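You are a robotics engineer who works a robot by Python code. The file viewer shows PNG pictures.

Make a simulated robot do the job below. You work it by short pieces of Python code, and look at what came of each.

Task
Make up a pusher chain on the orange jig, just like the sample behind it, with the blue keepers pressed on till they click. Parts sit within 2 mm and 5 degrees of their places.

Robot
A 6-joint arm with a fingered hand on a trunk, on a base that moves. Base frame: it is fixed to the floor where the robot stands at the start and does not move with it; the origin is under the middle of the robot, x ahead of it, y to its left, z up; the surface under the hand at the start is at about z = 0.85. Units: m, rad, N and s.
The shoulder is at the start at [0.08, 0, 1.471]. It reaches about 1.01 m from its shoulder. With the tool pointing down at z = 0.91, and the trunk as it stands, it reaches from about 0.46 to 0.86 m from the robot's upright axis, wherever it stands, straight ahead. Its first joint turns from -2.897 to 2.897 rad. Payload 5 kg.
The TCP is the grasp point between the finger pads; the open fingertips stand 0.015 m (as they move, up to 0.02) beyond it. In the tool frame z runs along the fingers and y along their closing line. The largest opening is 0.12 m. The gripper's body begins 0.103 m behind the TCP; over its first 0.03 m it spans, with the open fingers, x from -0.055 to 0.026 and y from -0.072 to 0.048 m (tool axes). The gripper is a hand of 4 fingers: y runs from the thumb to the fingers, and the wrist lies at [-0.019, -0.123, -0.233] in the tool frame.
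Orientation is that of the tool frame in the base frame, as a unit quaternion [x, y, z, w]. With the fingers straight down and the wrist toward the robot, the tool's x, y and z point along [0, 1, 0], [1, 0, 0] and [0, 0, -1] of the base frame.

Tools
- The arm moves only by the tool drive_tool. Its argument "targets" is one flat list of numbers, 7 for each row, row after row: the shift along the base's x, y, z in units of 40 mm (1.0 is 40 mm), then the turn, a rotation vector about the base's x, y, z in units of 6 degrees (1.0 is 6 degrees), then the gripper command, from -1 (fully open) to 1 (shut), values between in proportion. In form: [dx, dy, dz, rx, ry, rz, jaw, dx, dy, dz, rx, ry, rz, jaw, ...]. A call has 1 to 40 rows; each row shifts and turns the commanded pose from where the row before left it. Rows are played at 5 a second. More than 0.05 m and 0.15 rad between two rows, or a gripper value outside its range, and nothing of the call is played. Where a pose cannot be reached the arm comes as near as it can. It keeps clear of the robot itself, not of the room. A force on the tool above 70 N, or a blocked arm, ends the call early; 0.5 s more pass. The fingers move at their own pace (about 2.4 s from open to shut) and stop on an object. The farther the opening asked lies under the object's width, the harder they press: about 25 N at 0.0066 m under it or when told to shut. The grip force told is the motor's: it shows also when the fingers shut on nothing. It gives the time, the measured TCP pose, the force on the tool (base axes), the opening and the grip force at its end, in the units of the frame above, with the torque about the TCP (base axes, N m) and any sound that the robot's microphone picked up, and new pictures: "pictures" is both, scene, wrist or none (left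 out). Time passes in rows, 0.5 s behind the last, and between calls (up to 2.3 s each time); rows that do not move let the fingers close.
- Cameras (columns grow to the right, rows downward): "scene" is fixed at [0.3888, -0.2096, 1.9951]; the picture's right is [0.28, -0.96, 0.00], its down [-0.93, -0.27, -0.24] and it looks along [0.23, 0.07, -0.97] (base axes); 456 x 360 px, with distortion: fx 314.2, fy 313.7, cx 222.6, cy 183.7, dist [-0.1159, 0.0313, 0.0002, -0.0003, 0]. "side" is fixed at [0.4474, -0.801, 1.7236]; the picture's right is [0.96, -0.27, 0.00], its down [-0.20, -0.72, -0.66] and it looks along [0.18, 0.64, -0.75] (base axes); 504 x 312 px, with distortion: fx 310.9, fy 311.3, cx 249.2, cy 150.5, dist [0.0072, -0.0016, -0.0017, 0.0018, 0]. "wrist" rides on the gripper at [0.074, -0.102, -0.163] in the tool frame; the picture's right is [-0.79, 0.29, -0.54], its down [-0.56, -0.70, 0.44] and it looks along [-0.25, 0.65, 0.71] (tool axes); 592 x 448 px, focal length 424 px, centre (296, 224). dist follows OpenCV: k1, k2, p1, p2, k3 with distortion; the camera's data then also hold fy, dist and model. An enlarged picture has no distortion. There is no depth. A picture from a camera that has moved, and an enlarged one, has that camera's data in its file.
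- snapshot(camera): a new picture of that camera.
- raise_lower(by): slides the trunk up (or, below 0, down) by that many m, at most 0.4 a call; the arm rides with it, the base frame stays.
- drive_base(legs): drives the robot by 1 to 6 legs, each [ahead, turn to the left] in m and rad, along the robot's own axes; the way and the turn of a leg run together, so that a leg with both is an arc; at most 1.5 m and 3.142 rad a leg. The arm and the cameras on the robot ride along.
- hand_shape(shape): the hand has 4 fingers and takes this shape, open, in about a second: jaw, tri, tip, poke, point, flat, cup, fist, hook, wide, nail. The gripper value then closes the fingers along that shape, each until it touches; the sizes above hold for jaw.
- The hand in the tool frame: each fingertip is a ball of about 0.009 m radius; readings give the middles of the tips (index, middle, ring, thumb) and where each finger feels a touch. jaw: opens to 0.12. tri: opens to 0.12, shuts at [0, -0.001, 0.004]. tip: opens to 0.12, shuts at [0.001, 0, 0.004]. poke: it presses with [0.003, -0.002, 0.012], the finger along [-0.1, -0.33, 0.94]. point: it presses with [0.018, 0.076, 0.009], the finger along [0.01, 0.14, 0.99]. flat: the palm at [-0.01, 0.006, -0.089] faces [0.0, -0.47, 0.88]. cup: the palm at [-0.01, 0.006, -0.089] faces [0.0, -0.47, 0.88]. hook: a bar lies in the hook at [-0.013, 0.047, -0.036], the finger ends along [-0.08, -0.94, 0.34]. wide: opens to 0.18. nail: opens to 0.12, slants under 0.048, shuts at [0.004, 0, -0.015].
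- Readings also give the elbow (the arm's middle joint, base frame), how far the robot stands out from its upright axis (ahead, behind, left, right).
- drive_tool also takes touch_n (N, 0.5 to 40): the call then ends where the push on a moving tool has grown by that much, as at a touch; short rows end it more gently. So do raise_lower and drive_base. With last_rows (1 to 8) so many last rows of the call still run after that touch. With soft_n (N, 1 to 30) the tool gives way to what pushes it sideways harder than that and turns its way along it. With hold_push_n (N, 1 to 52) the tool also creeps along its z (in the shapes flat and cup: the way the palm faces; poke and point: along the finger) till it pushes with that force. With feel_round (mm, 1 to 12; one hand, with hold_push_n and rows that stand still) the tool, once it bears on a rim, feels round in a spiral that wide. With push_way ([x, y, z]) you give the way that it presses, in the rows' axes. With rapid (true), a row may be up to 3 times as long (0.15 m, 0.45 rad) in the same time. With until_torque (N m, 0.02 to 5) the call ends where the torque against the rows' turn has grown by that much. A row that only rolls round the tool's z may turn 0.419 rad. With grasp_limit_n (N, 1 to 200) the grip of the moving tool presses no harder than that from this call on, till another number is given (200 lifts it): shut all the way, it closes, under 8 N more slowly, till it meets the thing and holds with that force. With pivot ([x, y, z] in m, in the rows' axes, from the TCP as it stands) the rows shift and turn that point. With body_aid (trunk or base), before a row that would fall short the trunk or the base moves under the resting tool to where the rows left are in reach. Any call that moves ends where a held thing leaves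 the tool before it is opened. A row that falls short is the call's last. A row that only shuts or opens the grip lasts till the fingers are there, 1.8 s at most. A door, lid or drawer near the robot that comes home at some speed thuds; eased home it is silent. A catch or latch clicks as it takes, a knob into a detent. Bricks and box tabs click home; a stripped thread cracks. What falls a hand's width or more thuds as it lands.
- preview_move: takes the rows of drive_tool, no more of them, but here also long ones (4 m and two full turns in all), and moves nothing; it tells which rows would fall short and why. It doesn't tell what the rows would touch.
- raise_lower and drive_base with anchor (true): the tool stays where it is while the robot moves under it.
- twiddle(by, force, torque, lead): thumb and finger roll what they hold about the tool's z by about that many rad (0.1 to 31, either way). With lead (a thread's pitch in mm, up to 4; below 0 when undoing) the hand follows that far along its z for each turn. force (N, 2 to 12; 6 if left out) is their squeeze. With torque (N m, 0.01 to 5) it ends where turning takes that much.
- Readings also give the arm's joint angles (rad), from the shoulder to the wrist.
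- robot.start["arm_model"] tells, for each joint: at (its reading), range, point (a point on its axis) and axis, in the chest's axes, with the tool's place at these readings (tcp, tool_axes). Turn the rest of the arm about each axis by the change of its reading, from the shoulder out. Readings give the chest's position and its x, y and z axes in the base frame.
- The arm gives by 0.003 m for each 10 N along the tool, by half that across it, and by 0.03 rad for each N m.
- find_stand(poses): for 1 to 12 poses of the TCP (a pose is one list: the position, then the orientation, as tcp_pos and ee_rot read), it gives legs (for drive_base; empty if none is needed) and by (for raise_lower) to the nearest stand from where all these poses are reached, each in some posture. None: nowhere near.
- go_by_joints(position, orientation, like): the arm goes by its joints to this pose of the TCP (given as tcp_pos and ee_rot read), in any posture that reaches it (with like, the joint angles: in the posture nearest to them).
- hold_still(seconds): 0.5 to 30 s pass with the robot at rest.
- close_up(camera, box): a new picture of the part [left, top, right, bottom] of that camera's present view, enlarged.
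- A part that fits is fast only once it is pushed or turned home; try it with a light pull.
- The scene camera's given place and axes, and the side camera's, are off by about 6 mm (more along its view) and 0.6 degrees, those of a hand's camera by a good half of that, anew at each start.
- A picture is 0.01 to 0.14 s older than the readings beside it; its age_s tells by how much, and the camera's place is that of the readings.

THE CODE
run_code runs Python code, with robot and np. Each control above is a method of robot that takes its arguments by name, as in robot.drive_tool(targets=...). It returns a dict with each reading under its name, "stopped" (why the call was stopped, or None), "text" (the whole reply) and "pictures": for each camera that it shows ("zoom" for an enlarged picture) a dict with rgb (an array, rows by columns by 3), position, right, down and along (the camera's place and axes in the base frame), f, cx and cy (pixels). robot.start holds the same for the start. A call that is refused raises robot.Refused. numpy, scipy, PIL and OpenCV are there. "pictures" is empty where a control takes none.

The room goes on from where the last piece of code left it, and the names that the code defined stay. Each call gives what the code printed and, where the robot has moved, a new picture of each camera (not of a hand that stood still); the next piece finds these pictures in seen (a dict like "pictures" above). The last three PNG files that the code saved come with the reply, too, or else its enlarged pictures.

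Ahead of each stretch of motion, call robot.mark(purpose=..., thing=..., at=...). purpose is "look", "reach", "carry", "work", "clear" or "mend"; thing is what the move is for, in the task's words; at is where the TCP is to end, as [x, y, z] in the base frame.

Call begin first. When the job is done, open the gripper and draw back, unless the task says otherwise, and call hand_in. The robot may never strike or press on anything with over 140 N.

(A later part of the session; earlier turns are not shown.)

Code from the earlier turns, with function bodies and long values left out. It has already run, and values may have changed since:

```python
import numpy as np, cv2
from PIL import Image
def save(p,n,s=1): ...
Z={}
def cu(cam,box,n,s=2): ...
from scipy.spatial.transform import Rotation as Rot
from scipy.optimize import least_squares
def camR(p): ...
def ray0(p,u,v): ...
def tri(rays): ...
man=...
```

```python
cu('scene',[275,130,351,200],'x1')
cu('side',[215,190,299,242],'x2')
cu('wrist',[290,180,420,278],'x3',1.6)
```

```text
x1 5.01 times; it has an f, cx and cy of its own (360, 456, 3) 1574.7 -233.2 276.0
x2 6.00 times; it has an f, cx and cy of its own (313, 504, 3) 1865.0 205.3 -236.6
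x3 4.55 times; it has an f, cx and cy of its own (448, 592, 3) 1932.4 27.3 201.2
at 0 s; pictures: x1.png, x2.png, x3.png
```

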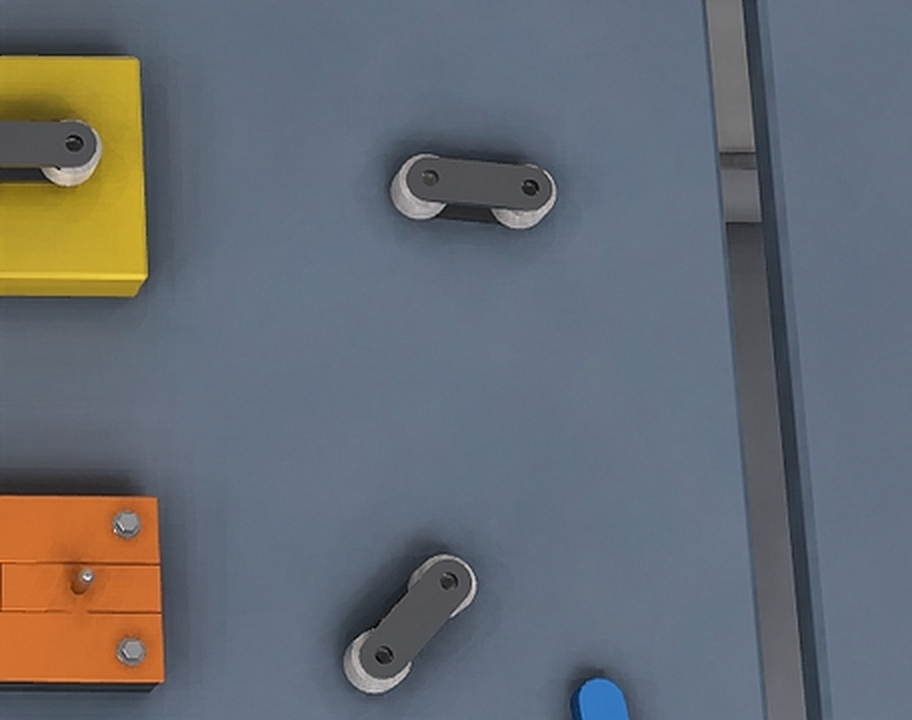

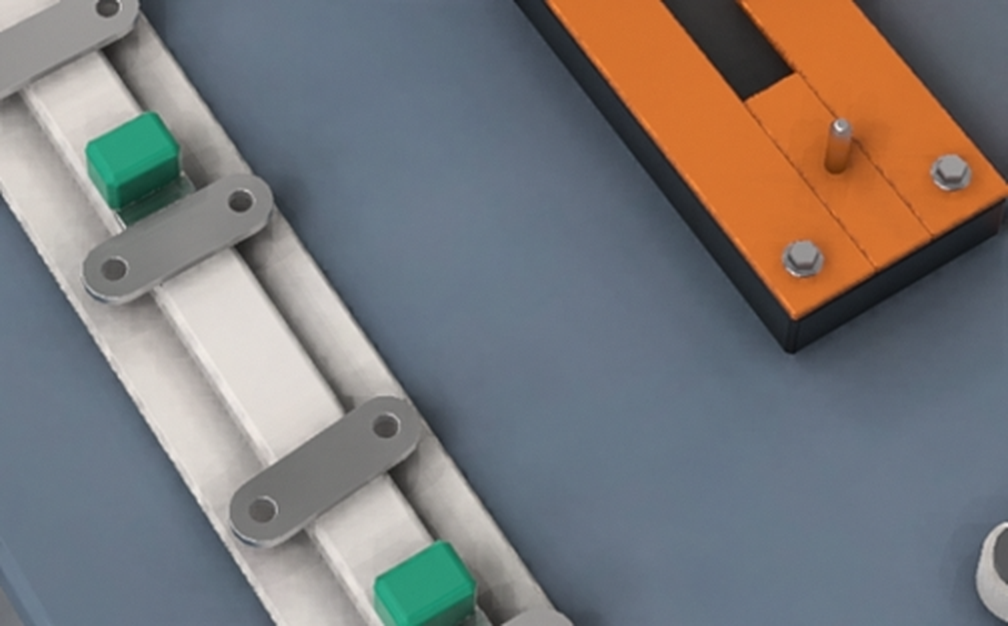

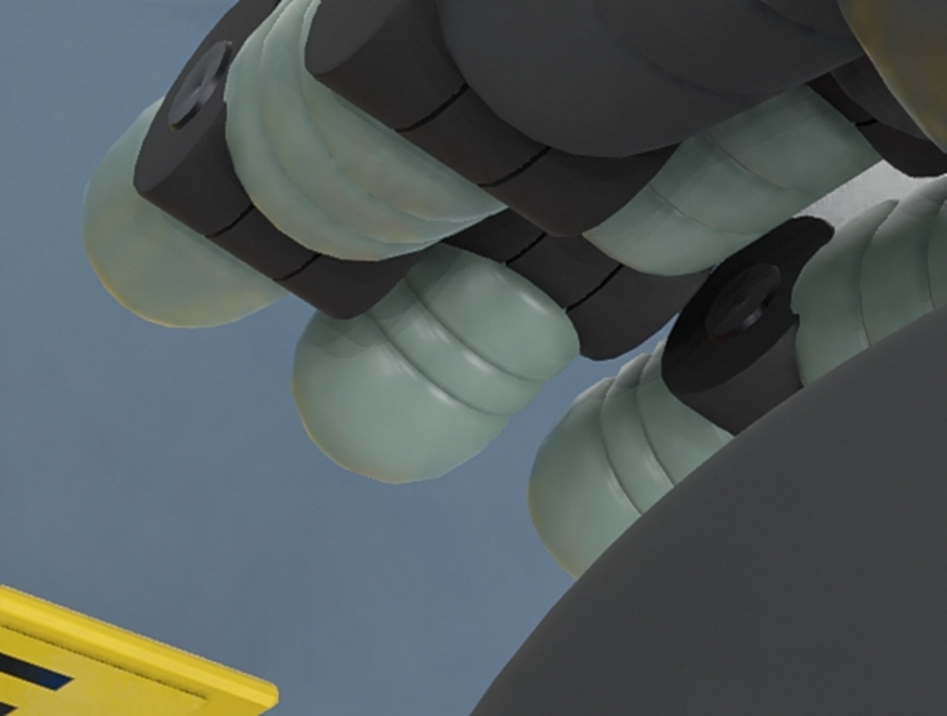

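```python
camof={}
for n,p in Z.items():
    camof[n]='scene' if p['position'][2]>1.9 else 'side' if p['position'][2]>1.7 else 'wrist'
    p['cam']=camof[n]
CAL={c:np.zeros(6) for c in ('scene','side','wrist')}
def pose_of(p,cal=None):
    c=(cal or CAL)[p['cam']]
    if '_R' not in p: p['_R']=camR(p)
    R=p['_R']
    return np.array(p['position'])+R@c[:3], R@Rot.from_rotvec(c[3:]).as_matrix()
def proj(p,X,cal=None):
    o,R=pose_of(p,cal);Y=(np.asarray(X,float)-o)@R
    return np.stack([p['cx']+p['f']*Y[...,0]/Y[...,2],p['cy']+p['f']*Y[...,1]/Y[...,2]],-1)
def ray(p,u,v):
    o,R=pose_of(p);d=R@np.array([(u-p['cx'])/p['f'],(v-p['cy'])/p['f'],1]);return o,d/np.linalg.norm(d)
def onz(p,u,v,z):
    o,d=ray(p,u,v);return o+d*(z-o[2])/d[2]
man={'jpinL':[('j2',180,299),('u1',725,259),('l2',849,538)],
'jpinR':[('j1',748,312),('x2',841,125)],
'jcFL':[('j2',100,205),('u1',778,212)],'jcNL':[('j2',88,424),('u1',592,290)],
'jcFR':[('j1',832,218),('u3',280,43)],'jcNR':[('j1',840,436),('x2',794,319)],
'pA1':[('j2',709,541),('u2',420,220)],'pA2':[('j2',834,551),('u2',478,311)],
'pB1':[('l3',511,248),('u1',325,210)],'pB2':[('l3',561,135),('u1',441,192)],
'pC1':[('l2',361,243),('v2',447,273)],'pC2':[('l2',354,133),('v2',532,230)],
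'pD1':[('l1',194,292),('v1',456,196)],'pD2':[('l1',225,191),('v1',547,174)],
'pE1':[('l1',406,421),('v1',462,341)],'pE2':[('l1',502,470),('v1',473,407)],
'tp5a':[('r2',592,345),('u3',97,472)],'tp5b':[('r2',599,468),('u3',13,527)],
'tp1a':[('r1',255,341),('u2',407,607),('x2',107,6)],
'tp2a':[('r1',491,343),('x2',240,200)],'tp2b':[('r1',493,469),('x2',114,268)],
'tp3a':[('r1',738,351),('x2',386,426)],'tp3b':[('r1',753,477),('x2',262,510)],
'shole':[('s1',730,340),('t1',669,437)],
'signL':[('v3',277,402),('w3',303,262),('w1',325,570)],
'signR':[('s1',463,108),('t1',631,62),('w2',688,238)],
'Ebr':[('s1',363,175),('t1',551,97),('w2',289,319)],
'Etr':[('s1',367,134),('t1',563,35),('w2',428,220)],
'rA1':[('l2',280,463),('v2',244,329)],'rA2':[('l2',350,551),('u1',504,37),('v2',204,397)],
'rB1':[('j2',205,634),('u1',467,446)],
'rC1':[('l1',480,209),('v1',678,314)],
'rD1':[('v3',288,252),('w3',498,354),('w1',345,270)],'rD2':[('v3',395,288),('w3',535,427),('w1',631,475)],
'rE1':[('x1',430,177),('u3',682,98)],'rE2':[('x1',530,188),('u3',742,172)],
'rF1':[('x1',384,655),('u3',290,265)],'rF2':[('x1',448,581),('u3',387,282)],
}
sc=lambda n:1.6 if camof[n]=='wrist' else 2
st=robot.start
T0=np.array(st['tcp_pos']);R0=Rot.from_quat(st['ee_rot']).as_matrix()
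ft=np.array(st['fingertips'])@R0.T+T0
anch=[(ft[3],'v1',258,447),(ft[2],'v1',828,425),(ft[0],'x3',185,228),(ft[1],'x3',395,385),(ft[2],'x3',622,495)]
keys=list(man)
grp=lambda k:('jpin' if k.startswith('jpin') else 'jc' if k.startswith('jc') else 'tp' if k.startswith('tp') else 'p' if k[0]=='p' else 'r' if k[0]=='r' else 'sign' if k.startswith('sign') else k)
gs=sorted(set(map(grp,keys)))
X0=np.array([tri([ray0(Z[n],u/sc(n),v/sc(n)) for n,u,v in man[k]])[0] for k in keys])
def unpack(x):
    cal={c:x[6*i:6*i+6] for i,c in enumerate(('scene','side','wrist'))}
    zs=dict(zip(gs,x[18:18+len(gs)]));xy=x[18+len(gs):].reshape(-1,2)
    return cal,zs,{k:np.r_[xy[i],zs[grp(k)]] for i,k in enumerate(keys)}
def res(x):
    cal,zs,P=unpack(x);r=[]
    for k in keys:
        for n,u,v in man[k]:
            r+=list((proj(Z[n],P[k],cal)-np.array([u,v])/sc(n))/(1.5 if camof[n]=='wrist' else .6))
    for X,n,u,v in anch: r+=list((proj(Z[n],X,cal)-np.array([u,v])/sc(n))/(6 if camof[n]=='wrist' else 2.5))
    for c,s in (('scene',1),('side',1),('wrist',.55)):
        r+=list(cal[c][:3]/(np.array([.004,.004,.007])*s))+list(cal[c][3:]/(.007*s))
    return np.array(r)
x0=np.r_[np.zeros(18),[np.mean([X0[i,2] for i,k in enumerate(keys) if grp(k)==g]) for g in gs],X0[:,:2].ravel()]
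s=least_squares(res,x0,loss='soft_l1',x_scale=.001)
cal,zs,P=unpack(s.x);CAL.update(cal)
print(cal);print(zs);print(np.sqrt(np.mean(s.fun**2)),s.fun[-28:])
for k in keys: print(k,P[k],np.round(np.concatenate([proj(Z[n],P[k])-np.array([u,v])/sc(n) for n,u,v in man[k]]),1))
print(np.linalg.norm(P['jpinL']-P['jpinR'])/11,[round(np.linalg.norm(P[a+'1']-P[a+'2']),4) for a in ('pA','pB','pC','pD','pE','rA','rD','rE','rF')])
cov=np.linalg.inv(s.jac.T@s.jac);print(np.sqrt(np.diag(cov))[18:40])
```

```text
{'scene': array([-0.003 ,  0.0016, -0.0058, -0.0016, -0.0005, -0.0112]), 'side': array([ 0.0003, -0.0002,  0.0066,  0.0001,  0.0014,  0.0049]), 'wrist': array([-0.0022, -0.0011,  0.0021, -0.0003,  0.0028, -0.0034])}
{'Ebr': np.float64(0.9196528822578974), 'Etr': np.float64(0.9494972548271883), 'jc': np.float64(0.873108686628068), 'jpin': np.float64(0.8934546080868399), 'p': np.float64(0.8822639158856872), 'r': np.float64(0.8701284881426113), 'shole': np.float64(0.8968634124750595), 'sign': np.float64(0.9600832387545173), 'tp': np.float64(0.8673015205469109)}
0.49183903558884573 [ 0.1898 -0.5469 -0.3242  0.6756 -0.1225 -0.1374 -0.2873 -0.3712  0.0792  0.239  -0.7458  0.3972 -0.8285 -0.231  -0.0769 -1.6037  0.0665 -0.0406  0.942
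  0.0072  0.1967  0.6973 -0.9886 -0.5188  0.5422 -0.0782  0.7344 -0.8809]
jpinL [0.5778 0.076  0.8935] [-0.3  0.1 -0.2  0.2  0.3 -0.5]
jpinR [ 0.6954 -0.3252  0.8935] [ 0.2 -0.2 -0.2 -0. ]
jcFL [0.6029 0.115  0.8731] [ 0.  -0.2 -0.2  0.1]
jcNL [0.5361 0.095  0.8731] [-0.  -0.3 -0.2  0.2]
jcFR [ 0.7378 -0.3448  0.8731] [-0.2  0.1  0.2  0.2]
jcNR [ 0.6705 -0.3644  0.8731] [ 0.1  1.1  0.4 -0.4]
pA1 [ 0.5553 -0.0996  0.8823] [-0.3 -0.4 -0.1  0.7]
pA2 [ 0.5637 -0.1369  0.8823] [ 0.1 -0.7 -0.5  0.2]
pB1 [0.4578 0.1472 0.8823] [ 0.1  0.  -0.  -0.2]
pB2 [0.4959 0.1451 0.8823] [-0.1 -0.3 -0.2  0.3]
pC1 [0.6258 0.2615 0.8823] [ 0.   0.4  0.3 -0.4]
pC2 [0.6604 0.2773 0.8823] [ 0.2 -0.  -0.1 -0.3]
pD1 [0.8284 0.3263 0.8823] [ 0.2 -0.3 -0.4 -0. ]
pD2 [0.8663 0.3299 0.8823] [-0.2  0.2  0.3  0.1]
pE1 [0.8044 0.2412 0.8823] [-0.1  0.1  0.1 -0. ]
pE2 [0.7969 0.2042 0.8823] [-0.   0.3  0.2 -0.3]
tp5a [ 0.6043 -0.4958  0.8673] [-0. -0. -0.  0.]
tp5b [ 0.5679 -0.5064  0.8673] [ 0.3  0.1 -0.1 -0.4]
tp1a [ 0.5235 -0.2201  0.8673] [-0.2  0.   0.  -0.2  0.   0.5]
tp2a [ 0.5437 -0.2891  0.8673] [-0.3  0.   0.1  0.2]
tp2b [ 0.5074 -0.2998  0.8673] [-0.1 -0.2 -0.1  0.2]
tp3a [ 0.5632 -0.3621  0.8673] [ 0.2  0.2  0.  -0.3]
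tp3b [ 0.5277 -0.3758  0.8673] [ 0.   0.2  0.1 -0.1]
shole [ 0.8534 -0.2792  0.8969] [-0.   0.1  0.1 -0.1]
signL [0.8077 0.0494 0.9601] [ 0.2  0.7  0.8 -0.2 -0.5 -0.1]
signR [ 0.8746 -0.1791  0.9601] [-0.2  1.5  0.6 -0.2  0.3 -0.3]
Ebr [ 0.8638 -0.1539  0.9197] [-0.  -0.2 -0.7  0.4  0.4 -0.6]
Etr [ 0.864  -0.1531  0.9495] [ 0.3 -0.2  0.  -0.3 -0.6  0.6]
rA1 [0.5517 0.2648 0.8701] [-0.3  0.2  0.5  0.3]
rA2 [0.5312 0.2325 0.8701] [ 0.1  0.2  0.1 -0.   0.  -0.3]
rB1 [0.4852 0.0395 0.8701] [ 0.1 -0.  -0.1 -0.2]
rC1 [0.8909 0.2494 0.8701] [-0.1 -0.1 -0.   0.3]
rD1 [0.8974 0.0856 0.8701] [-0.1 -0.1 -0.1 -0.   0.2  0.1]
rD2 [0.8956 0.0475 0.8701] [-0.3 -0.6 -0.2  0.2  0.3  0.5]
rE1 [ 0.8908 -0.4137  0.8701] [-0.   0.   0.1 -0. ]
rE2 [ 0.8977 -0.4513  0.8701] [ 0.1 -0.1 -0.1 -0. ]
rF1 [ 0.7044 -0.4392  0.8701] [-0.2 -0.1  0.   0.3]
rF2 [ 0.7386 -0.4559  0.8701] [ 0.4 -0.1 -0.3 -0.3]
0.038008891688629864 [np.float64(0.0382), np.float64(0.0382), np.float64(0.038), np.float64(0.0381), np.float64(0.0377), np.float64(0.0382), np.float64(0.0382), np.float64(0.0381), np.float64(0.038)]
[0.0019 0.0017 0.0022 0.0021 0.0022 0.0022 0.0022 0.0017 0.0022 0.0015 0.0017 0.0011 0.0018 0.0015 0.0019 0.0017 0.0019 0.0012 0.0019 0.0012 0.002  0.0013]
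at 0 s; pictures: none, as the robot has not moved
```

```python
from scipy import ndimage as ndi
from PIL import ImageDraw
def zoom(cam,X,mag=6.0):
    """close-up centred on base point X"""
    base=BASE[cam]
    if cam=='wrist':
        base=robot.snapshot(camera='wrist')['pictures']['wrist'];base['cam']='wrist'
    o,R=pose_of(base);Y=(np.asarray(X,float)-o)@R;x,y=Y[0]/Y[2],Y[1]/Y[2]
    if 'dist' in base:
        k=base['dist'];r2=x*x+y*y;g=1+k[0]*r2+k[1]*r2*r2;x*=g;y*=g
    u=base['cx']+base['f']*x;v=base['cy']+base['f']*y
    H,W=base['rgb'].shape[:2];w=W/mag;h=H/mag
    l=min(max(u-w/2,0),W-w);t=min(max(v-h/2,0),H-h)
    p=robot.close_up(camera=cam,box=[float(l),float(t),float(l+w),float(t+h)])['pictures']['zoom'];p['cam']=cam
    return p
BASE={c:dict(robot.start['pictures'][c],cam=c) for c in ('scene','side','wrist')}
PITCH=.038
D=dict(W=.0165,t=.0025,rp=.0028,hp=.031,hc=.003,rt=.0012,rr=.011,H=.0195,rh=.0033,KW=.018,KH=.010,KL=.056)
def stad(L,W,z,n=14,m=14):
    r=W/2;a=L/2-r;P=[];T=[];N=[]
    for s in (1,-1):
        for x in np.linspace(-a,a,n): P.append([x,s*r,z]);T.append([1,0,0]);N.append([0,s,0])
        for t in np.linspace(-np.pi/2,np.pi/2,m+2)[1:-1]:
            P.append([s*(a+r*np.cos(t)),r*np.sin(t),z]);T.append([-s*np.sin(t),np.cos(t),0]);N.append([s*np.cos(t),np.sin(t),0])
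    return np.array(P),np.array(T,float),np.array(N,float)
def circ(cx,cy,r,z,n=20):
    t=np.arange(n)*2*np.pi/n;N=np.c_[np.cos(t),np.sin(t),0*t]
    return N*r+[cx,cy,z],np.c_[-np.sin(t),np.cos(t),0*t],N
def silh(cx,cy,r,z0,z1,cl,n=10):
    v=cl[:2]-[cx,cy];d=np.linalg.norm(v);v=v/d;w=np.array([-v[1],v[0]]);P=[];N=[]
    c=min(r/d,.99);s_=np.sqrt(1-c*c)
    for s in (1,-1):
        nn=c*v+s*s_*w
        for z in np.linspace(z0,z1,n): P.append([cx+r*nn[0],cy+r*nn[1],z]);N.append([nn[0],nn[1],0])
    return np.array(P),np.tile([0,0,1.],(2*n,1)),np.array(N)
def seg(a,b,n=10,N=(0,0,0)):
    a=np.array(a,float);b=np.array(b,float);t=(np.arange(n)+.5)/n
    return a+np.outer(t,b-a),np.tile((b-a)/np.linalg.norm(b-a),(n,1)),np.tile(np.array(N,float),(n,1))
def sd_st(Q,L,W,z0,z1):
    r=W/2;a=L/2-r
    return np.maximum(np.hypot(np.maximum(abs(Q[...,0])-a,0),Q[...,1])-r,np.maximum(z0-Q[...,2],Q[...,2]-z1))
def sd_cy(Q,r,z0,z1):
    return np.maximum(np.hypot(abs(Q[...,0])-PITCH/2,Q[...,1])-r,np.maximum(z0-Q[...,2],Q[...,2]-z1))
def sdf(kind,Q,d):
    L=PITCH+d['W']
    if kind=='pin': return np.minimum(sd_st(Q,L,d['W'],0,d['t']),sd_cy(Q,d['rp'],0,d['hp']-.001))
    if kind=='rol': return np.minimum(np.minimum(sd_st(Q,L,d['W'],0,d['t']),sd_st(Q,L,d['W'],d['H']-d['t'],d['H'])),sd_cy(Q,d['rr'],d['t'],d['H']-d['t']))
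    if kind in('top','dog'):
        s=sd_st(Q,L,d['W'],0,d['t'])
        if kind=='dog':
            s=np.minimum(s,np.max(abs(Q-[0,d['gy'],d['gz']/2])-[d['gl']/2,d['gw']/2,d['gz']/2],-1))
        return s
    if kind=='keep': return sd_st(Q,d['KL'],d['KW'],0,d['KH'])
    return np.ones(Q.shape[:-1])
def curves(kind,d,cl):
    """list of (P,T,N,mode): mode 'far' = keep where side faces away, 'near' = where it faces the camera, 'all'"""
    L=PITCH+d['W'];h=PITCH/2;C=[]
    if kind=='pin':
        C+=[(*stad(L,d['W'],d['t']),'far'),(*stad(L,d['W'],0),'near')]
        for s in (h,-h):
            C+=[(*silh(s,0,d['rp'],.006,d['hp']-d['hc']-.001,cl,12),'all'),(*circ(s,0,d['rp'],d['hp']-d['hc'],24),'farS')]
    if kind=='rol':
        C+=[(*stad(L,d['W'],d['H']),'far'),(*stad(L,d['W'],d['H']-d['t']),'near')]
        for s in (h,-h):
            C+=[(*circ(s,0,d['rh'],d['H'],20),'all'),(*silh(s,0,d['rr'],d['t']+.002,d['H']-d['t']-.002,cl,6),'all'),
                (*circ(s,0,d['rr'],d['t']+d.get('rg',0),30),'near'),(*circ(s,0,d['rr'],d['H']-d['t']-d.get('rg',0),30),'far')]
    if kind in('top','dog'):
        a=stad(L,d['W'],d['t']);b=stad(L,d['W'],0)
        if kind=='dog':
            k=~((a[0][:,1]>0)&(abs(a[0][:,0])<.0135));a=[x[k] for x in a];b=[x[k] for x in b]
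        C+=[(*a,'far'),(*b,'near')]
        for s in (h,-h): C+=[(*circ(s,0,d['rh'],d['t'],20),'all')]
    if kind=='keep':
        C+=[(*stad(d['KL'],d['KW'],d['KH']),'far'),(*stad(d['KL'],d['KW'],0),'near')]
    if kind=='jig':
        a=d['JL']/2;b=d['JW']/2
        C+=[(*seg([-a,b,0],[a,b,0],120),'all'),(*seg([-a,-b,0],[a,-b,0],120),'all'),(*seg([a,-b,0],[a,b,0],20),'all'),(*seg([-a,-b,0],[-a,b,0],20),'all')]
        a=d['PL']/2;b=d['PW']/2
        for i in range(-2,3):
            c=i*2*PITCH
            # only the rims that hide the wall behind them: their edge is sharp
            C+=[(*seg([c-a,b,0],[c+a,b,0],16,(0,-1,0)),'rim'),(*seg([c-a,-b,0],[c+a,-b,0],16,(0,1,0)),'rim'),
                (*seg([c-a,-b,0],[c-a,b,0],8,(1,0,0)),'rim'),(*seg([c+a,-b,0],[c+a,b,0],8,(-1,0,0)),'rim')]
        for s in (1,-1): C+=[(*silh(s*5.5*PITCH,0,d['rp'],.012,.0175,cl,6),'all')]
    return C
def model(kind,R,t,d,p,cal=None,sel=None):
    o,_=pose_of(p,cal);cl=(o-t)@R
    C=curves(kind,d,cl);P=np.vstack([c[0] for c in C]);T=np.vstack([c[1] for c in C])
    if sel is None:
        keep=[]
        for Pc,Tc,Nc,m in C:
            v=cl-Pc;v/=np.linalg.norm(v,axis=1)[:,None];f=(v*Nc).sum(1)
            keep.append({'far':f<0.0,'near':f>0.0,'all':f>-9,'farS':np.zeros(len(f),bool),'rim':f<.2}[m])
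        sel=np.concatenate(keep)
        v=cl-P;v/=np.linalg.norm(v,axis=1)[:,None]
        Q=P[:,None]+v[:,None]*np.arange(.0008,.05,.0005)[None,:,None]
        sel&=sdf(kind,Q,d).min(1)>-.00005
    return P[sel]@R.T+t,T[sel]@R.T,sel
def prep(p):
    if '_g' not in p:
        p['_g']=ndi.gaussian_filter(np.asarray(p['rgb'],float),(.7,.7,0))
    return p['_g']
def search(p,X,T,rng,thr=3.,mask=None):
    g=prep(p);u=proj(p,X);t=proj(p,X+T*1e-4)-u;t/=np.linalg.norm(t,axis=1)[:,None]+1e-12;n=np.c_[-t[:,1],t[:,0]]
    s=np.arange(-rng-1,rng+1.01,.25)
    prof=0
    for a in (-1,0,1):
        q=u[:,None]+n[:,None]*s[None,:,None]+a*t[:,None]-.5
        prof=prof+np.stack([ndi.map_coordinates(g[...,c],[q[...,1],q[...,0]],order=1,mode='nearest') for c in range(3)],-1)/3
    G=np.linalg.norm(prof[:,4:]-prof[:,:-4],axis=-1)/np.sqrt(3);s2=s[2:-2]
    G=ndi.gaussian_filter1d(G,1.0,axis=1)
    pk=np.zeros_like(G,bool);pk[:,1:-1]=(G[:,1:-1]>G[:,:-2])&(G[:,1:-1]>=G[:,2:])
    i=np.argmax(np.where(pk,G*np.exp(-.5*(s2/(rng*.8))**2),0),1);ii=np.clip(i,1,len(s2)-2);k=np.arange(len(u))
    a,b,c=G[k,ii-1],G[k,ii],G[k,ii+1];off=s2[ii]+.25*np.clip(.5*(a-c)/(a-2*b+c-1e-9),-1,1)
    H,W=g.shape[:2]
    ok=pk[k,i]&(b>thr)&(u[:,0]>rng+2)&(u[:,0]<W-rng-2)&(u[:,1]>rng+2)&(u[:,1]<H-rng-2)
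    if mask is not None: ok&=mask(p,X,u)
    return u+n*off[:,None],n,ok,b
Rz=lambda a:Rot.from_rotvec([0,0,a]).as_matrix()
def fit(kind,R,t,pics,free='xyw',dims=(),d=None,rngs=(.002,.0012,.0007,.0005),mask=None,prior=None,verbose=False):
    """free: x y z (base shifts), u v w (turns about the part's own axes x,y / base z)"""
    d=dict(d or D);R=R.copy();t=np.array(t,float);Rs,ts=R.copy(),t.copy()
    def app(x):
        v=dict(zip(list(free)+list(dims),x));dd=dict(d)
        for k in dims: dd[k]=d[k]+v[k]
        g=lambda k:v.get(k,0) if k in list(free) else 0
        return Rz(g('w')/.02)@R@Rot.from_rotvec([g('u')/.02,g('v')/.02,0]).as_matrix(),t+[g('x'),g('y'),g('z')],dd
    for rg in rngs:
        ob=[]
        for p in pics:
            X,T,sel=model(kind,R,t,d,p)
            ppm=p['f']/np.linalg.norm(pose_of(p)[0]-t)
            e,n,ok,b=search(p,X,T,max(rg*ppm,1.5),mask=mask)
            ob.append((p,sel,e,n,ok,1/np.hypot(.35,.00008*ppm)))
        def rs(x):
            R2,t2,d2=app(x)
            r=[(((proj(p,model(kind,R2,t2,d2,p,sel=sel)[0])-e)*n).sum(1)*w)[ok] for p,sel,e,n,ok,w in ob]
            return np.r_[np.concatenate(r),x/.003]
        s=least_squares(rs,np.zeros(len(free)+len(dims)),loss='cauchy',f_scale=max(1,rg/.0006),x_scale=.001,diff_step=None)
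        R,t,d=app(s.x)
    info=dict(n=[int(o[4].sum()) for o in ob],inl=float(np.mean(abs(s.fun)<1.5)),ob=ob,sd=np.sqrt(np.diag(np.linalg.inv(s.jac.T@s.jac+1e-6*np.eye(len(s.x))))))
    return R,t,d,info
yaw=lambda R:np.degrees(np.arctan2(R[1,0],R[0,0]))
def overlay(p,items,s=2,crop=None,extra=()):
    im=Image.fromarray(np.asarray(p['rgb']).astype(np.uint8));im=im.resize((int(im.width*s),int(im.height*s)),Image.BICUBIC);dr=ImageDraw.Draw(im)
    for it in items:
        kind,R,t=it[:3];d=it[3] if len(it)>3 else D
        for u in proj(p,model(kind,R,t,d,p)[0])*s: dr.ellipse([u[0]-1.3,u[1]-1.3,u[0]+.3,u[1]+.3],fill=(255,0,0))
    for X in extra:
        u=proj(p,X)*s;dr.line([u[0]-5,u[1],u[0]+5,u[1]],fill=(255,255,0));dr.line([u[0],u[1]-5,u[0],u[1]+5],fill=(255,255,0))
    if crop is not None:
        X,w=crop;u=proj(p,X)*s;w=w*s*p['f']/np.linalg.norm(pose_of(p)[0]-X)
        im=im.crop([int(u[0]-w),int(u[1]-w),int(u[0]+w),int(u[1]+w)])
    return im
def sheet(ims,name,cols=2,size=None):
    if size: ims=[i.resize((size,int(size*i.height/i.width)),Image.LANCZOS) for i in ims]
    w=max(i.width for i in ims);h=max(i.height for i in ims);rows=-(-len(ims)//cols)
    S=Image.new('RGB',(w*cols,h*rows))
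    for k,i in enumerate(ims): S.paste(i,((k%cols)*w,(k//cols)*h))
    S.save(name)
ZT=.8505
def from2(a,b,z):
    v=b-a;return Rz(np.arctan2(v[1],v[0])),np.r_[(a[:2]+b[:2])/2,z]
PARTS={}
for k in 'ABCDE': PARTS['p'+k]=['pin',*from2(P['p'+k+'1'],P['p'+k+'2'],ZT)]
for k in 'ADEF': PARTS['r'+k]=['rol',*from2(P['r'+k+'1'],P['r'+k+'2'],ZT)]
PARTS['rB']=['rol',*from2(P['rB1'],onz(Z['u1'],435/2,535/2,zs['r']),ZT)]
PARTS['rC']=['rol',*from2(P['rC1'],onz(Z['l1'],585/2,172/2,zs['r']),ZT)]
PIC={}
ims=[]
for k in ('pA','pB','rA','rE','rF','rD'):
    kind,R,t=PARTS[k];PIC[k]=[zoom('scene',t),zoom('side',t)]
    if k=='rD': PIC[k].append(Z['w1'])
    R,t,d,info=fit(kind,R,t,PIC[k],'xyzw',('W','rp') if kind=='pin' else ('W','rr','H','rh','t'))
    print(k,t,yaw(R),{a:round(b*1e3,2) for a,b in d.items() if b!=D[a]},info['n'],info['inl'])
    if k in('pA','pB','rE','rD'): ims+=[overlay(p,[(kind,R,t,d)],4,(t+[0,0,.01],.04)) for p in PIC[k][-2:]]
sheet(ims,'o.png',4,400)
```

```text
pA [ 0.5595 -0.1186  0.8533] -77.39945714111674 {'W': np.float64(16.55), 'rp': np.float64(2.98)} [90, 93] 0.8306878306878307
pB [0.4768 0.147  0.8502] -3.845126977420031 {'W': np.float64(16.89), 'rp': np.float64(3.01)} [86, 98] 0.8105263157894737
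rA [0.5415 0.2481 0.8519] -122.4619029990108 {'W': np.float64(16.88), 't': np.float64(3.25), 'rr': np.float64(10.98), 'H': np.float64(18.68), 'rh': np.float64(3.14)} [160, 142] 0.9228295819935691
rE [ 0.8943 -0.4327  0.851 ] -79.03002891994208 {'W': np.float64(16.76), 't': np.float64(3.39), 'rr': np.float64(10.92), 'H': np.float64(19.04), 'rh': np.float64(3.24)} [156, 153] 0.9213836477987422
rF [ 0.7214 -0.4478  0.8517] -26.004233662952807 {'W': np.float64(16.89), 't': np.float64(3.22), 'rr': np.float64(10.89), 'H': np.float64(18.85), 'rh': np.float64(3.21)} [160, 156] 0.9476923076923077
rD [0.8969 0.0666 0.8508] -92.50373774113949 {'W': np.float64(17.09), 't': np.float64(3.3), 'rr': np.float64(11.0), 'H': np.float64(19.0), 'rh': np.float64(3.26)} [148, 132, 142] 0.8375870069605569
at 0 s; pictures: o.png
```

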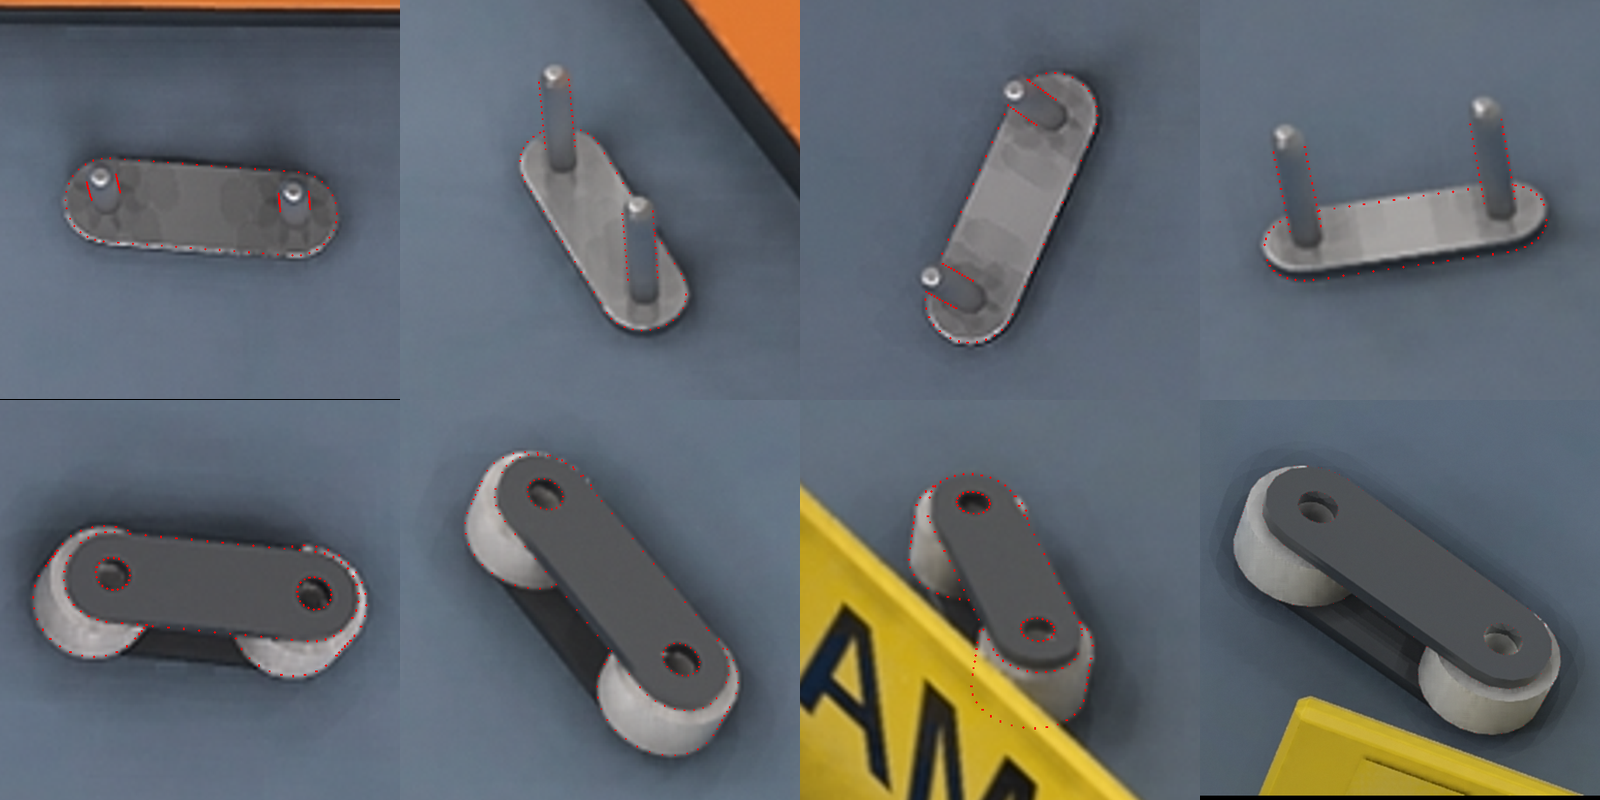

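```python
ZT=.851
D.update(W=.017,t=.003,rp=.003,rr=.011,H=.019,rh=.0033,hp=.032,JL=.479,JW=.070,PL=.0565,PW=.018,gy=.022,gl=.022,gw=.016,gz=.017)
Rj,tj=from2(P['jpinL'],P['jpinR'],zs['jc'])
jp=[zoom(c,tj+Rj[:,0]*a) for c in('scene','side') for a in(-.17,-.06,.06,.17)]
def armmask(p,X,u):
    if p['cam']!='scene': return np.ones(len(X),bool)
    a=(X-tj)@Rj[:,0];return (a<-.175)|(a>-.035)
Rj,tj,d,info=fit('jig',Rj,tj,jp,'xyzw',('JL','JW','PL','PW'),mask=armmask)
print(tj,yaw(Rj),{a:round(b*1e3,2) for a,b in d.items() if b!=D[a]},info['n'],info['inl'])
sheet([overlay(p,[('jig',Rj,tj,d)],2) for p in (jp[2],jp[3],jp[4],jp[7])],'o.png',2)
D.update({k:d[k] for k in('JL','JW','PL','PW')})
zt=zs['tp']-.003
PARTS['t1']=['top',*from2(onz(Z['r1'],256/2,468/2,zs['tp']),P['tp1a'],zt)]
PARTS['t2']=['dog',*from2(P['tp2b'],P['tp2a'],zt)]
PARTS['t3']=['top',*from2(P['tp3b'],P['tp3a'],zt)]
PARTS['t4']=['dog',*from2(onz(Z['r2'],367/2,466/2,zs['tp']),onz(Z['r2'],361/2,343/2,zs['tp']),zt)]
PARTS['t5']=['top',*from2(P['tp5b'],P['tp5a'],zt)]
zk=ZT+.010
PARTS['kA']=['keep',*from2(onz(Z['l3'],121/2,445/2,zk),onz(Z['l3'],136/2,327/2,zk),ZT)]
PARTS['kB']=['keep',*from2(onz(Z['l3'],539/2,562/2,zk),onz(Z['l3'],596/2,448/2,zk),ZT)]
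PARTS['kC']=['keep',*from2(onz(Z['u2'],137/2,288/2,zk),onz(Z['u2'],153/2,385/2,zk),ZT)]
PARTS['kD']=['keep',*from2(onz(Z['r2'],763/2,160/2,zk),onz(Z['r2'],741/2,43/2,zk),ZT)]
ims=[]
for k in ('t1','t2','t3','t4','t5','kA','kB','kC','kD'):
    kind,R,t=PARTS[k];PIC[k]=[zoom('scene',t),zoom('side',t)]
    R,t,d,info=fit(kind,R,t,PIC[k],'xyzw',('W','rh') if kind!='keep' else ('KL','KW','KH'))
    print(k,t,yaw(R),{a:round(b*1e3,2) for a,b in d.items() if b!=D[a]},info['n'],info['inl'])
    PARTS[k][1:]=R,t
    if k in('t2','t4','kB','kD'): ims+=[overlay(p,[(kind,R,t,d)],4,(t+[0,0,.01],.04)) for p in PIC[k][-2:]]
sheet(ims,'o2.png',4,400)
```

```text
[ 0.6364 -0.1248  0.8736] -73.65515870701488 {'JL': np.float64(478.97), 'JW': np.float64(70.3), 'PL': np.float64(56.35), 'PW': np.float64(17.74)} [72, 127, 214, 198, 190, 227, 216, 176] 0.938375350140056
t1 [ 0.5052 -0.2258  0.8643] 16.445310672183222 {'W': np.float64(17.06), 'rh': np.float64(3.08)} [90, 93] 0.8571428571428571
t2 [ 0.5255 -0.2946  0.8642] 16.36932630122751 {'W': np.float64(17.06), 'rh': np.float64(3.12)} [85, 82] 0.8497109826589595
t3 [ 0.5454 -0.3689  0.864 ] 20.967497150129752 {'W': np.float64(17.05), 'rh': np.float64(3.09)} [95, 92] 0.8704663212435233
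t4 [ 0.566  -0.4326  0.8643] 16.393857449467124 {'W': np.float64(16.99), 'rh': np.float64(3.13)} [86, 80] 0.7383720930232558
t5 [ 0.5862 -0.5014  0.8639] 16.469077043815425 {'W': np.float64(17.15), 'rh': np.float64(3.17)} [90, 90] 0.8494623655913979
kA [0.3834 0.2544 0.851 ] 14.017934655007561 {'KW': np.float64(17.63), 'KH': np.float64(8.44), 'KL': np.float64(54.68)} [55, 46] 0.8703703703703703
kB [0.3886 0.1093 0.8509] -5.136376091607543 {'KW': np.float64(16.78), 'KH': np.float64(10.56), 'KL': np.float64(54.37)} [53, 56] 0.9827586206896551
kC [ 0.4707 -0.1018  0.8502] -92.28226814325193 {'KW': np.float64(16.85), 'KH': np.float64(11.15), 'KL': np.float64(53.74)} [56, 56] 0.9663865546218487
kD [ 0.6957 -0.5292  0.8493] 23.374319291794954 {'KW': np.float64(14.6), 'KH': np.float64(15.83), 'KL': np.float64(52.56)} [56, 54] 0.7692307692307693
at 0 s; pictures: o2.png
```

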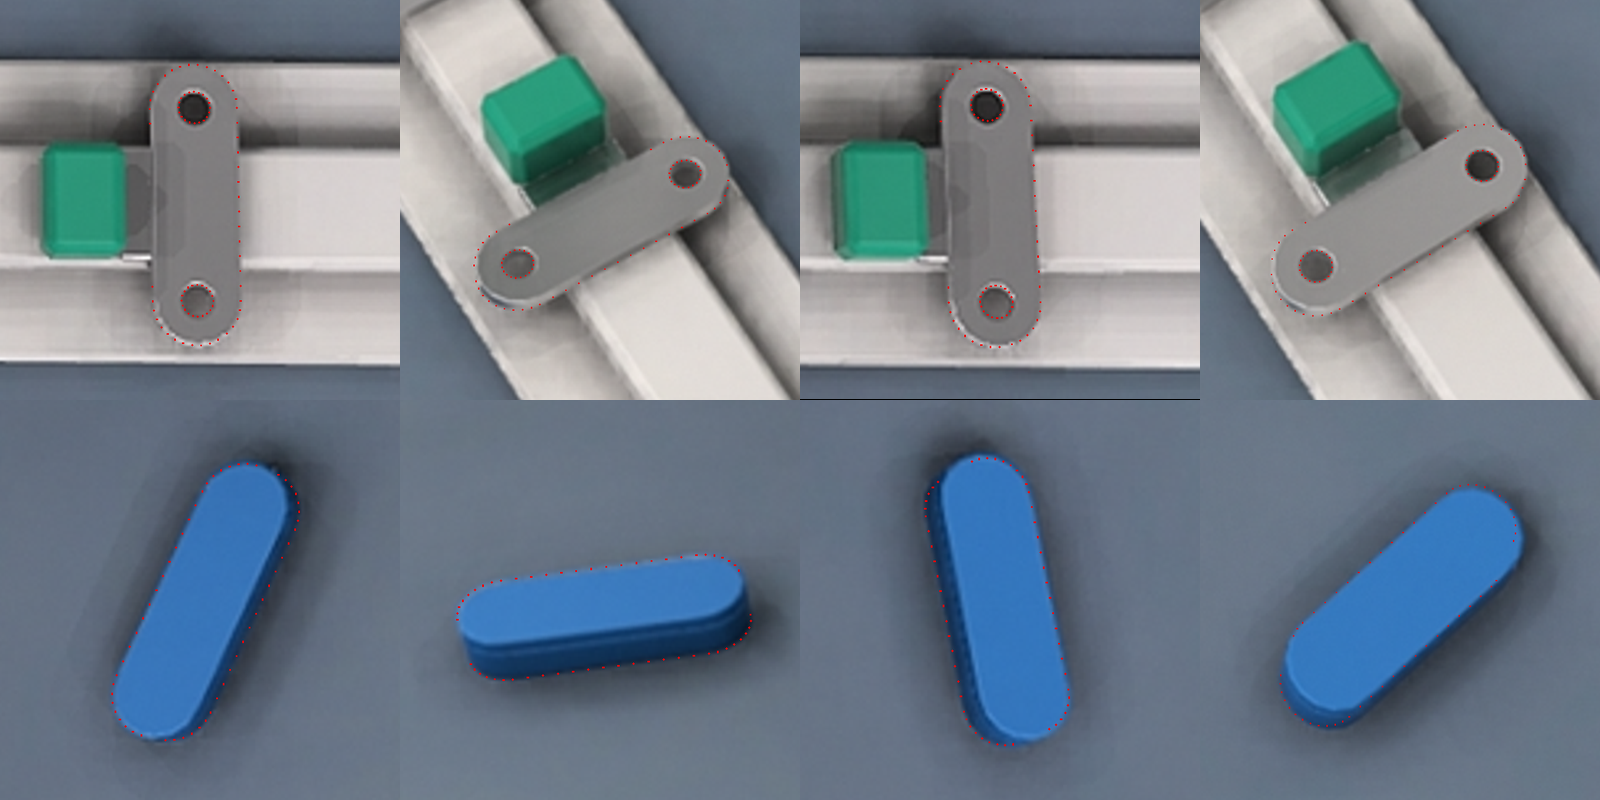

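```python
D.update(KL=.0545,KW=.0168,KH=.011,rh=.0032)
PARTS['kE']=['keep',Rz(np.radians(16)),onz(Z['w3'],735/2,590/2,ZT+.011)-[0,0,.011]]
for k in PARTS:
    kind,R,t=PARTS[k]
    if k=='kE': continue
    if kind in('pin','rol','keep'): t=np.r_[t[:2],ZT]
    PIC[k]=[zoom('scene',t),zoom('side',t)]
    pics=PIC[k][1:] if k=='rB' else PIC[k][:1] if k in('rC',) else PIC[k]
    R,t,d,info=fit(kind,R,t,pics,'xyw');PARTS[k][1:]=R,t
    print(k,t,round(yaw(R),1),'r=%.3f az=%.0f'%(np.hypot(*t[:2]),np.degrees(np.arctan2(t[1],t[0]))),info['n'],round(info['inl'],2))
am=robot.start['arm_model'];JI=[0,1,3,4,5,6]
q0=np.array(am['at'])[JI];AX=np.array(am['axis'])[JI];AX/=np.linalg.norm(AX,axis=1)[:,None];PT=np.array(am['point'])[JI];RG=np.array(am['range'])[JI]
TA=np.array(am['tool_axes']).T
def fk(q,chest=np.array([0,0,1.4701]),head=0.):
    R=Rz(head);t=np.array(chest,float);pts=[]
    for i in range(6):
        pts.append(R@PT[i]+t);Ri=Rot.from_rotvec(AX[i]*(q[i]-q0[i])).as_matrix()
        t=t+R@(PT[i]-Ri@PT[i]);R=R@Ri
    return R@np.array(am['tcp'])+t,R@TA,np.array(pts)
RD=np.array([[0,1,0],[1,0,0],[0,0,-1.]])
def Rt(psi): return Rz(np.radians(psi))@RD
def ik(X,R,q=None,chest=np.array([0,0,1.4701]),head=0.):
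    def f(q):
        a,b,_=fk(q,chest,head);return np.r_[a-X,.2*Rot.from_matrix(b@R.T).as_rotvec()]
    s=least_squares(f,np.clip(q0 if q is None else q,RG[:,0]+1e-3,RG[:,1]-1e-3),bounds=(RG[:,0],RG[:,1]))
    return s.x,np.linalg.norm(s.fun)
def ikpath(X,psi,chest,head=0.):
    q=q0.copy()
    for a in np.linspace(0,1,6)[1:]:
        q,e=ik(T0*(1-a)+np.array(X)*a,Rt(psi*a),q,chest,head)
    return q,e
for name,X in [('jigL',tj-Rj[:,0]*.19+[0,0,.02]),('jigM',tj+[0,0,.02]),('jigR',tj+Rj[:,0]*.19+[0,0,.02])]:
    for psi in (16,-74,106):
        q,e=ikpath(X,psi,np.array([0,0,1.47]));print(name,psi,np.round(q,2),round(e,4),fk(q)[2][2])
p=zoom('wrist',PARTS['kE'][2],4);save(p,'a.png',1.5);Z['kEw']=p
p=zoom('side',PARTS['kE'][2]);save(p,'b.png',2);Z['kEs']=p
```

```text
pA [ 0.5596 -0.1184  0.851 ] -77.5 r=0.572 az=-12 [93, 93] 0.84
pB [0.4768 0.1465 0.851 ] -4.1 r=0.499 az=17 [88, 97] 0.8
pC [0.6431 0.2693 0.851 ] 24.9 r=0.697 az=23 [92, 97] 0.83
pD [0.848  0.3291 0.851 ] 5.9 r=0.910 az=21 [81, 94] 0.7
pE [0.8011 0.223  0.851 ] -101.3 r=0.832 az=16 [84, 99] 0.84
rA [0.5416 0.2485 0.851 ] -122.4 r=0.596 az=25 [161, 139] 0.84
rD [0.8969 0.0664 0.851 ] -92.6 r=0.899 az=4 [150, 132] 0.82
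rE [ 0.8943 -0.4327  0.851 ] -79.1 r=0.993 az=-26 [156, 155] 0.86
rF [ 0.7215 -0.4477  0.851 ] -26.0 r=0.849 az=-32 [160, 154] 0.82
rB [0.4776 0.0225 0.851 ] -114.0 r=0.478 az=3 [152] 0.86
rC [0.9027 0.234  0.851 ] -51.1 r=0.933 az=15 [149] 0.92
t1 [ 0.5053 -0.2258  0.8643] 16.5 r=0.553 az=-24 [92, 93] 0.8
t2 [ 0.5255 -0.2947  0.8642] 16.4 r=0.602 az=-29 [84, 83] 0.84
t3 [ 0.5452 -0.369   0.864 ] 21.0 r=0.658 az=-34 [94, 94] 0.87
t4 [ 0.566  -0.4325  0.8643] 16.4 r=0.712 az=-37 [86, 80] 0.73
t5 [ 0.5862 -0.5014  0.8639] 16.4 r=0.771 az=-41 [91, 93] 0.84
kA [0.3834 0.2538 0.851 ] 13.8 r=0.460 az=34 [53, 38] 0.89
kB [0.3886 0.1092 0.851 ] -5.2 r=0.404 az=16 [51, 56] 0.95
kC [ 0.4706 -0.1021  0.851 ] -92.4 r=0.482 az=-12 [56, 56] 0.78
kD [ 0.6962 -0.5295  0.851 ] 23.4 r=0.875 az=-37 [54, 43] 0.8
jigL 16 [-0.01  0.04  1.83  0.17 -1.24 -0.27] 0.0 [0.1337 0.0007 1.0649]
jigL -74 [-0.36  0.26  1.54 -0.66 -1.8   1.5 ] 0.0 [0.2126 0.0503 1.0867]
jigL 106 [ 0.1   0.46  1.23  0.63 -1.9  -1.8 ] 0.0 [ 0.2952 -0.0214  1.1233]
jigM 16 [ 0.38  0.25  1.55  0.39 -1.29 -0.67] 0.0 [ 0.2083 -0.0513  1.0854]
jigM -74 [ 0.02  0.32  1.46 -0.61 -1.56  1.21] 0.0 [ 0.2433 -0.0038  1.0954]
jigM 106 [ 0.37  0.83  0.57  0.51 -1.8  -2.21] 0.0 [ 0.3833 -0.1184  1.223 ]
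jigR 16 [ 0.63  0.64  0.93  0.54 -1.19 -1.01] 0.0 [ 0.3018 -0.1606  1.1667]
jigR -74 [ 0.34  0.56  1.07 -0.54 -1.27  1.03] 0.0 [ 0.3148 -0.0819  1.1457]
jigR 106 [ 0.56  1.05  0.21  0.41 -1.51 -2.48] 0.0641 [ 0.3954 -0.1988  1.3026]
at 0 s; pictures: a.png, b.png
```

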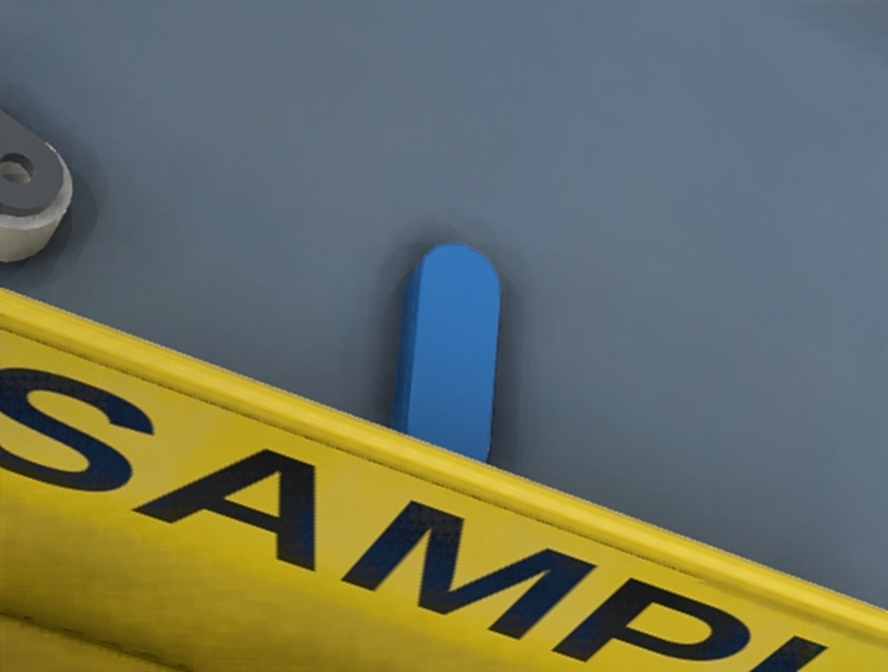

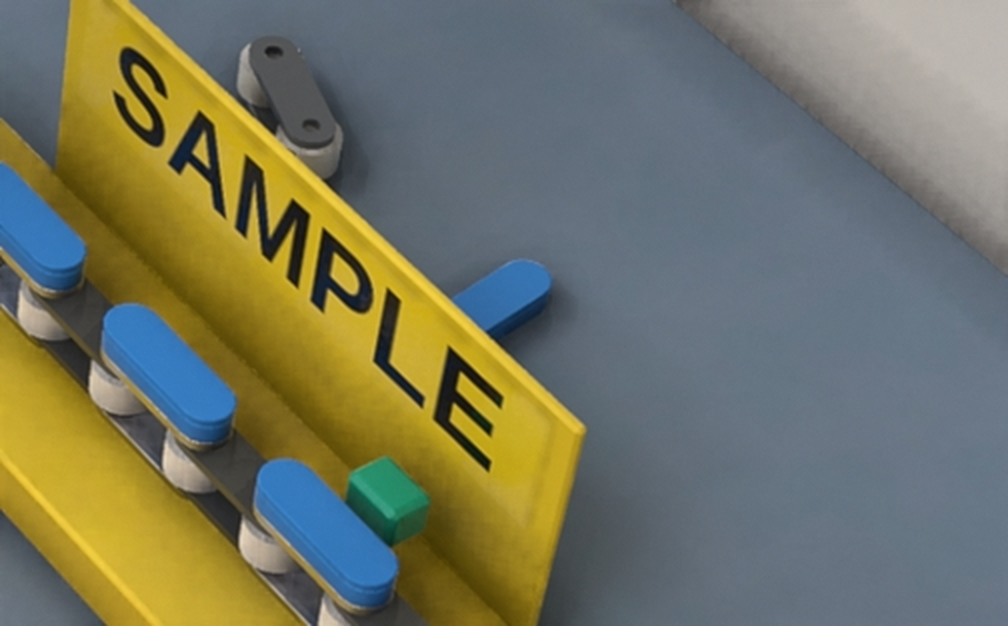

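```python
e=onz(Z['kEw'],456/1.5,272/1.5,ZT+.011);print(e, onz(Z['kEs'],525/2,279/2,ZT+.011))
a=np.radians(8);R=Rz(a);t=np.r_[e[:2]-R[:2,0]*.019,ZT]
def farmask(p,X,u): return (X-t)@R[:,0]>-.002
R2,t2,d,info=fit('keep',R,t,[Z['kEw'],Z['kEs']],'xyw',mask=farmask,rngs=(.003,.002,.001,.0005));print(t2,yaw(R2),info['n'],info['inl'])
PARTS['kE'][1:]=R2,t2
def wrap(a): return (a+180)%360-180
for k,(kind,R,t) in PARTS.items():
    for nm,off in (('across',90),('along',0)):
        if nm=='along' and kind!='pin': continue
        for fl in (0,180):
            psi=wrap(yaw(R)+off+fl)
            if abs(psi)>125: continue
            out=[]
            for h in (1.47,1.40,1.33,1.26):
                ch=np.array([0,0,h]);q,e=ikpath(t+[0,0,.015],psi,ch)
                m=np.min(np.minimum(q-RG[:,0],RG[:,1]-q))
                out.append('  --%3.0f-- '%(e*1e3) if e>1e-4 else '%.2f/%.2f'%(m,fk(q,ch)[2][2,2]))
            print(k,nm,'%5.0f'%psi,*out)
```

```text
[ 0.9403 -0.0293  0.862 ] [ 0.9395 -0.0324  0.862 ]
[ 0.9207 -0.0312  0.851 ] -0.057678691381458834 [15, 22] 0.675
pA across    13 0.74/1.07 0.56/1.00 0.37/0.93 0.17/0.88
pA along   -77 0.42/1.07 0.25/1.00 0.10/0.94   -- 10-- 
pA along   103 0.06/1.14   -- 29--    -- 68--    -- 98-- 
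pB across    86 0.35/1.07 0.19/1.00 0.03/0.94   -- 24-- 
pB across   -94   -- 21--    -- 55--    -- 85--    --112-- 
pB along    -4 0.59/1.06 0.42/0.99 0.27/0.92 0.13/0.86
pC across   115   --  1--  0.33/1.14 0.17/1.07 0.03/1.01
pC across   -65 0.40/1.18 0.22/1.10 0.07/1.03   -- 15-- 
pC along    25 0.95/1.09 0.76/1.03 0.57/0.97 0.39/0.91
pD across    96   --105--    -- 84--    -- 68--    -- 57-- 
pD across   -84   --123--    --103--    -- 88--    -- 77-- 
pD along     6   -- 44--    -- 18--  0.31/1.18 0.64/1.09
pE across   -11 0.53/1.21 0.87/1.12 0.74/1.05 0.58/1.00
pE along  -101   -- 85--    -- 67--    -- 53--    -- 42-- 
pE along    79   -- 42--    -- 21--    --  5--  0.51/1.11
rA across   -32 0.47/1.08 0.31/1.01 0.15/0.95 0.00/0.89
rD across    -3   -- 31--    --  5--  0.62/1.13 0.81/1.06
rE across    11   --131--    --107--    -- 87--    -- 73-- 
rF across    64   --100--    -- 81--    -- 67--    -- 57-- 
rF across  -116   -- 60--    -- 39--    -- 24--    -- 12-- 
rB across   -24 0.55/1.07 0.37/0.99 0.22/0.92 0.10/0.85
rC across    39   -- 70--    -- 45--    -- 26--    -- 13-- 
t1 across   106   -- 19--    -- 59--    --110--    --141-- 
t1 across   -74 0.56/1.06 0.38/1.00 0.20/0.93 0.02/0.88
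t2 across   106 0.09/1.21   -- 24--    -- 42--    -- 59-- 
t2 across   -74 0.64/1.07 0.46/1.01 0.29/0.94 0.12/0.89
t3 across   111   -- 27--    -- 10--    --  4--    -- 13-- 
t3 across   -69 0.77/1.09 0.59/1.02 0.41/0.96 0.24/0.91
t4 across   106   -- 58--    -- 41--    -- 28--    -- 19-- 
t4 across   -74 0.83/1.11 0.65/1.05 0.48/0.99 0.32/0.93
t5 across   106   -- 94--    -- 78--    -- 66--    -- 57-- 
t5 across   -74 0.94/1.15 0.78/1.08 0.61/1.02 0.45/0.97
kA across   104 0.34/1.06 0.18/0.99 0.02/0.93   -- 27-- 
kA across   -76   -- 29--    -- 62--    -- 91--    --118-- 
kB across    85 0.28/1.06 0.12/0.99   --  9--    -- 40-- 
kB across   -95   -- 35--    -- 66--    -- 94--    --121-- 
kC across    -2 0.56/1.06 0.39/0.99 0.24/0.92 0.12/0.85
kD across   113   --156--    --140--    --127--    --119-- 
kD across   -67   -- 30--    --  5--  0.63/1.12 0.77/1.06
kE across    90   --129--    --110--    -- 95--    -- 84-- 
kE across   -90   --106--    -- 85--    -- 68--    -- 57--
at 0 s; pictures: none, as the robot has not moved
```

```python
cu('side',[20,110,320,312],'b1');cu('scene',[60,200,360,360],'b2')
for u,v in ((5,697),(600,712)): print(onz(Z['l3'],u/2,v/2,ZT))
print(onz(Z['r2'],900/2,668/2,ZT))
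print(onz(Z['r3'],222/2,232/2,0),onz(Z['r3'],185/2,178/2,0))
```

```text
b1 1.55 times; it has an f, cx and cy of its own (313, 504, 3) 481.1 374.8 62.4
b2 1.43 times; it has an f, cx and cy of its own (360, 456, 3) 449.1 247.8 69.4
[0.2829 0.2575 0.851 ]
[0.332  0.0795 0.851 ]
[ 0.5378 -0.613   0.851 ]
[0.3306 0.2304 0.    ] [0.295  0.3234 0.    ]
at 0 s; pictures: b1.png, b2.png
```

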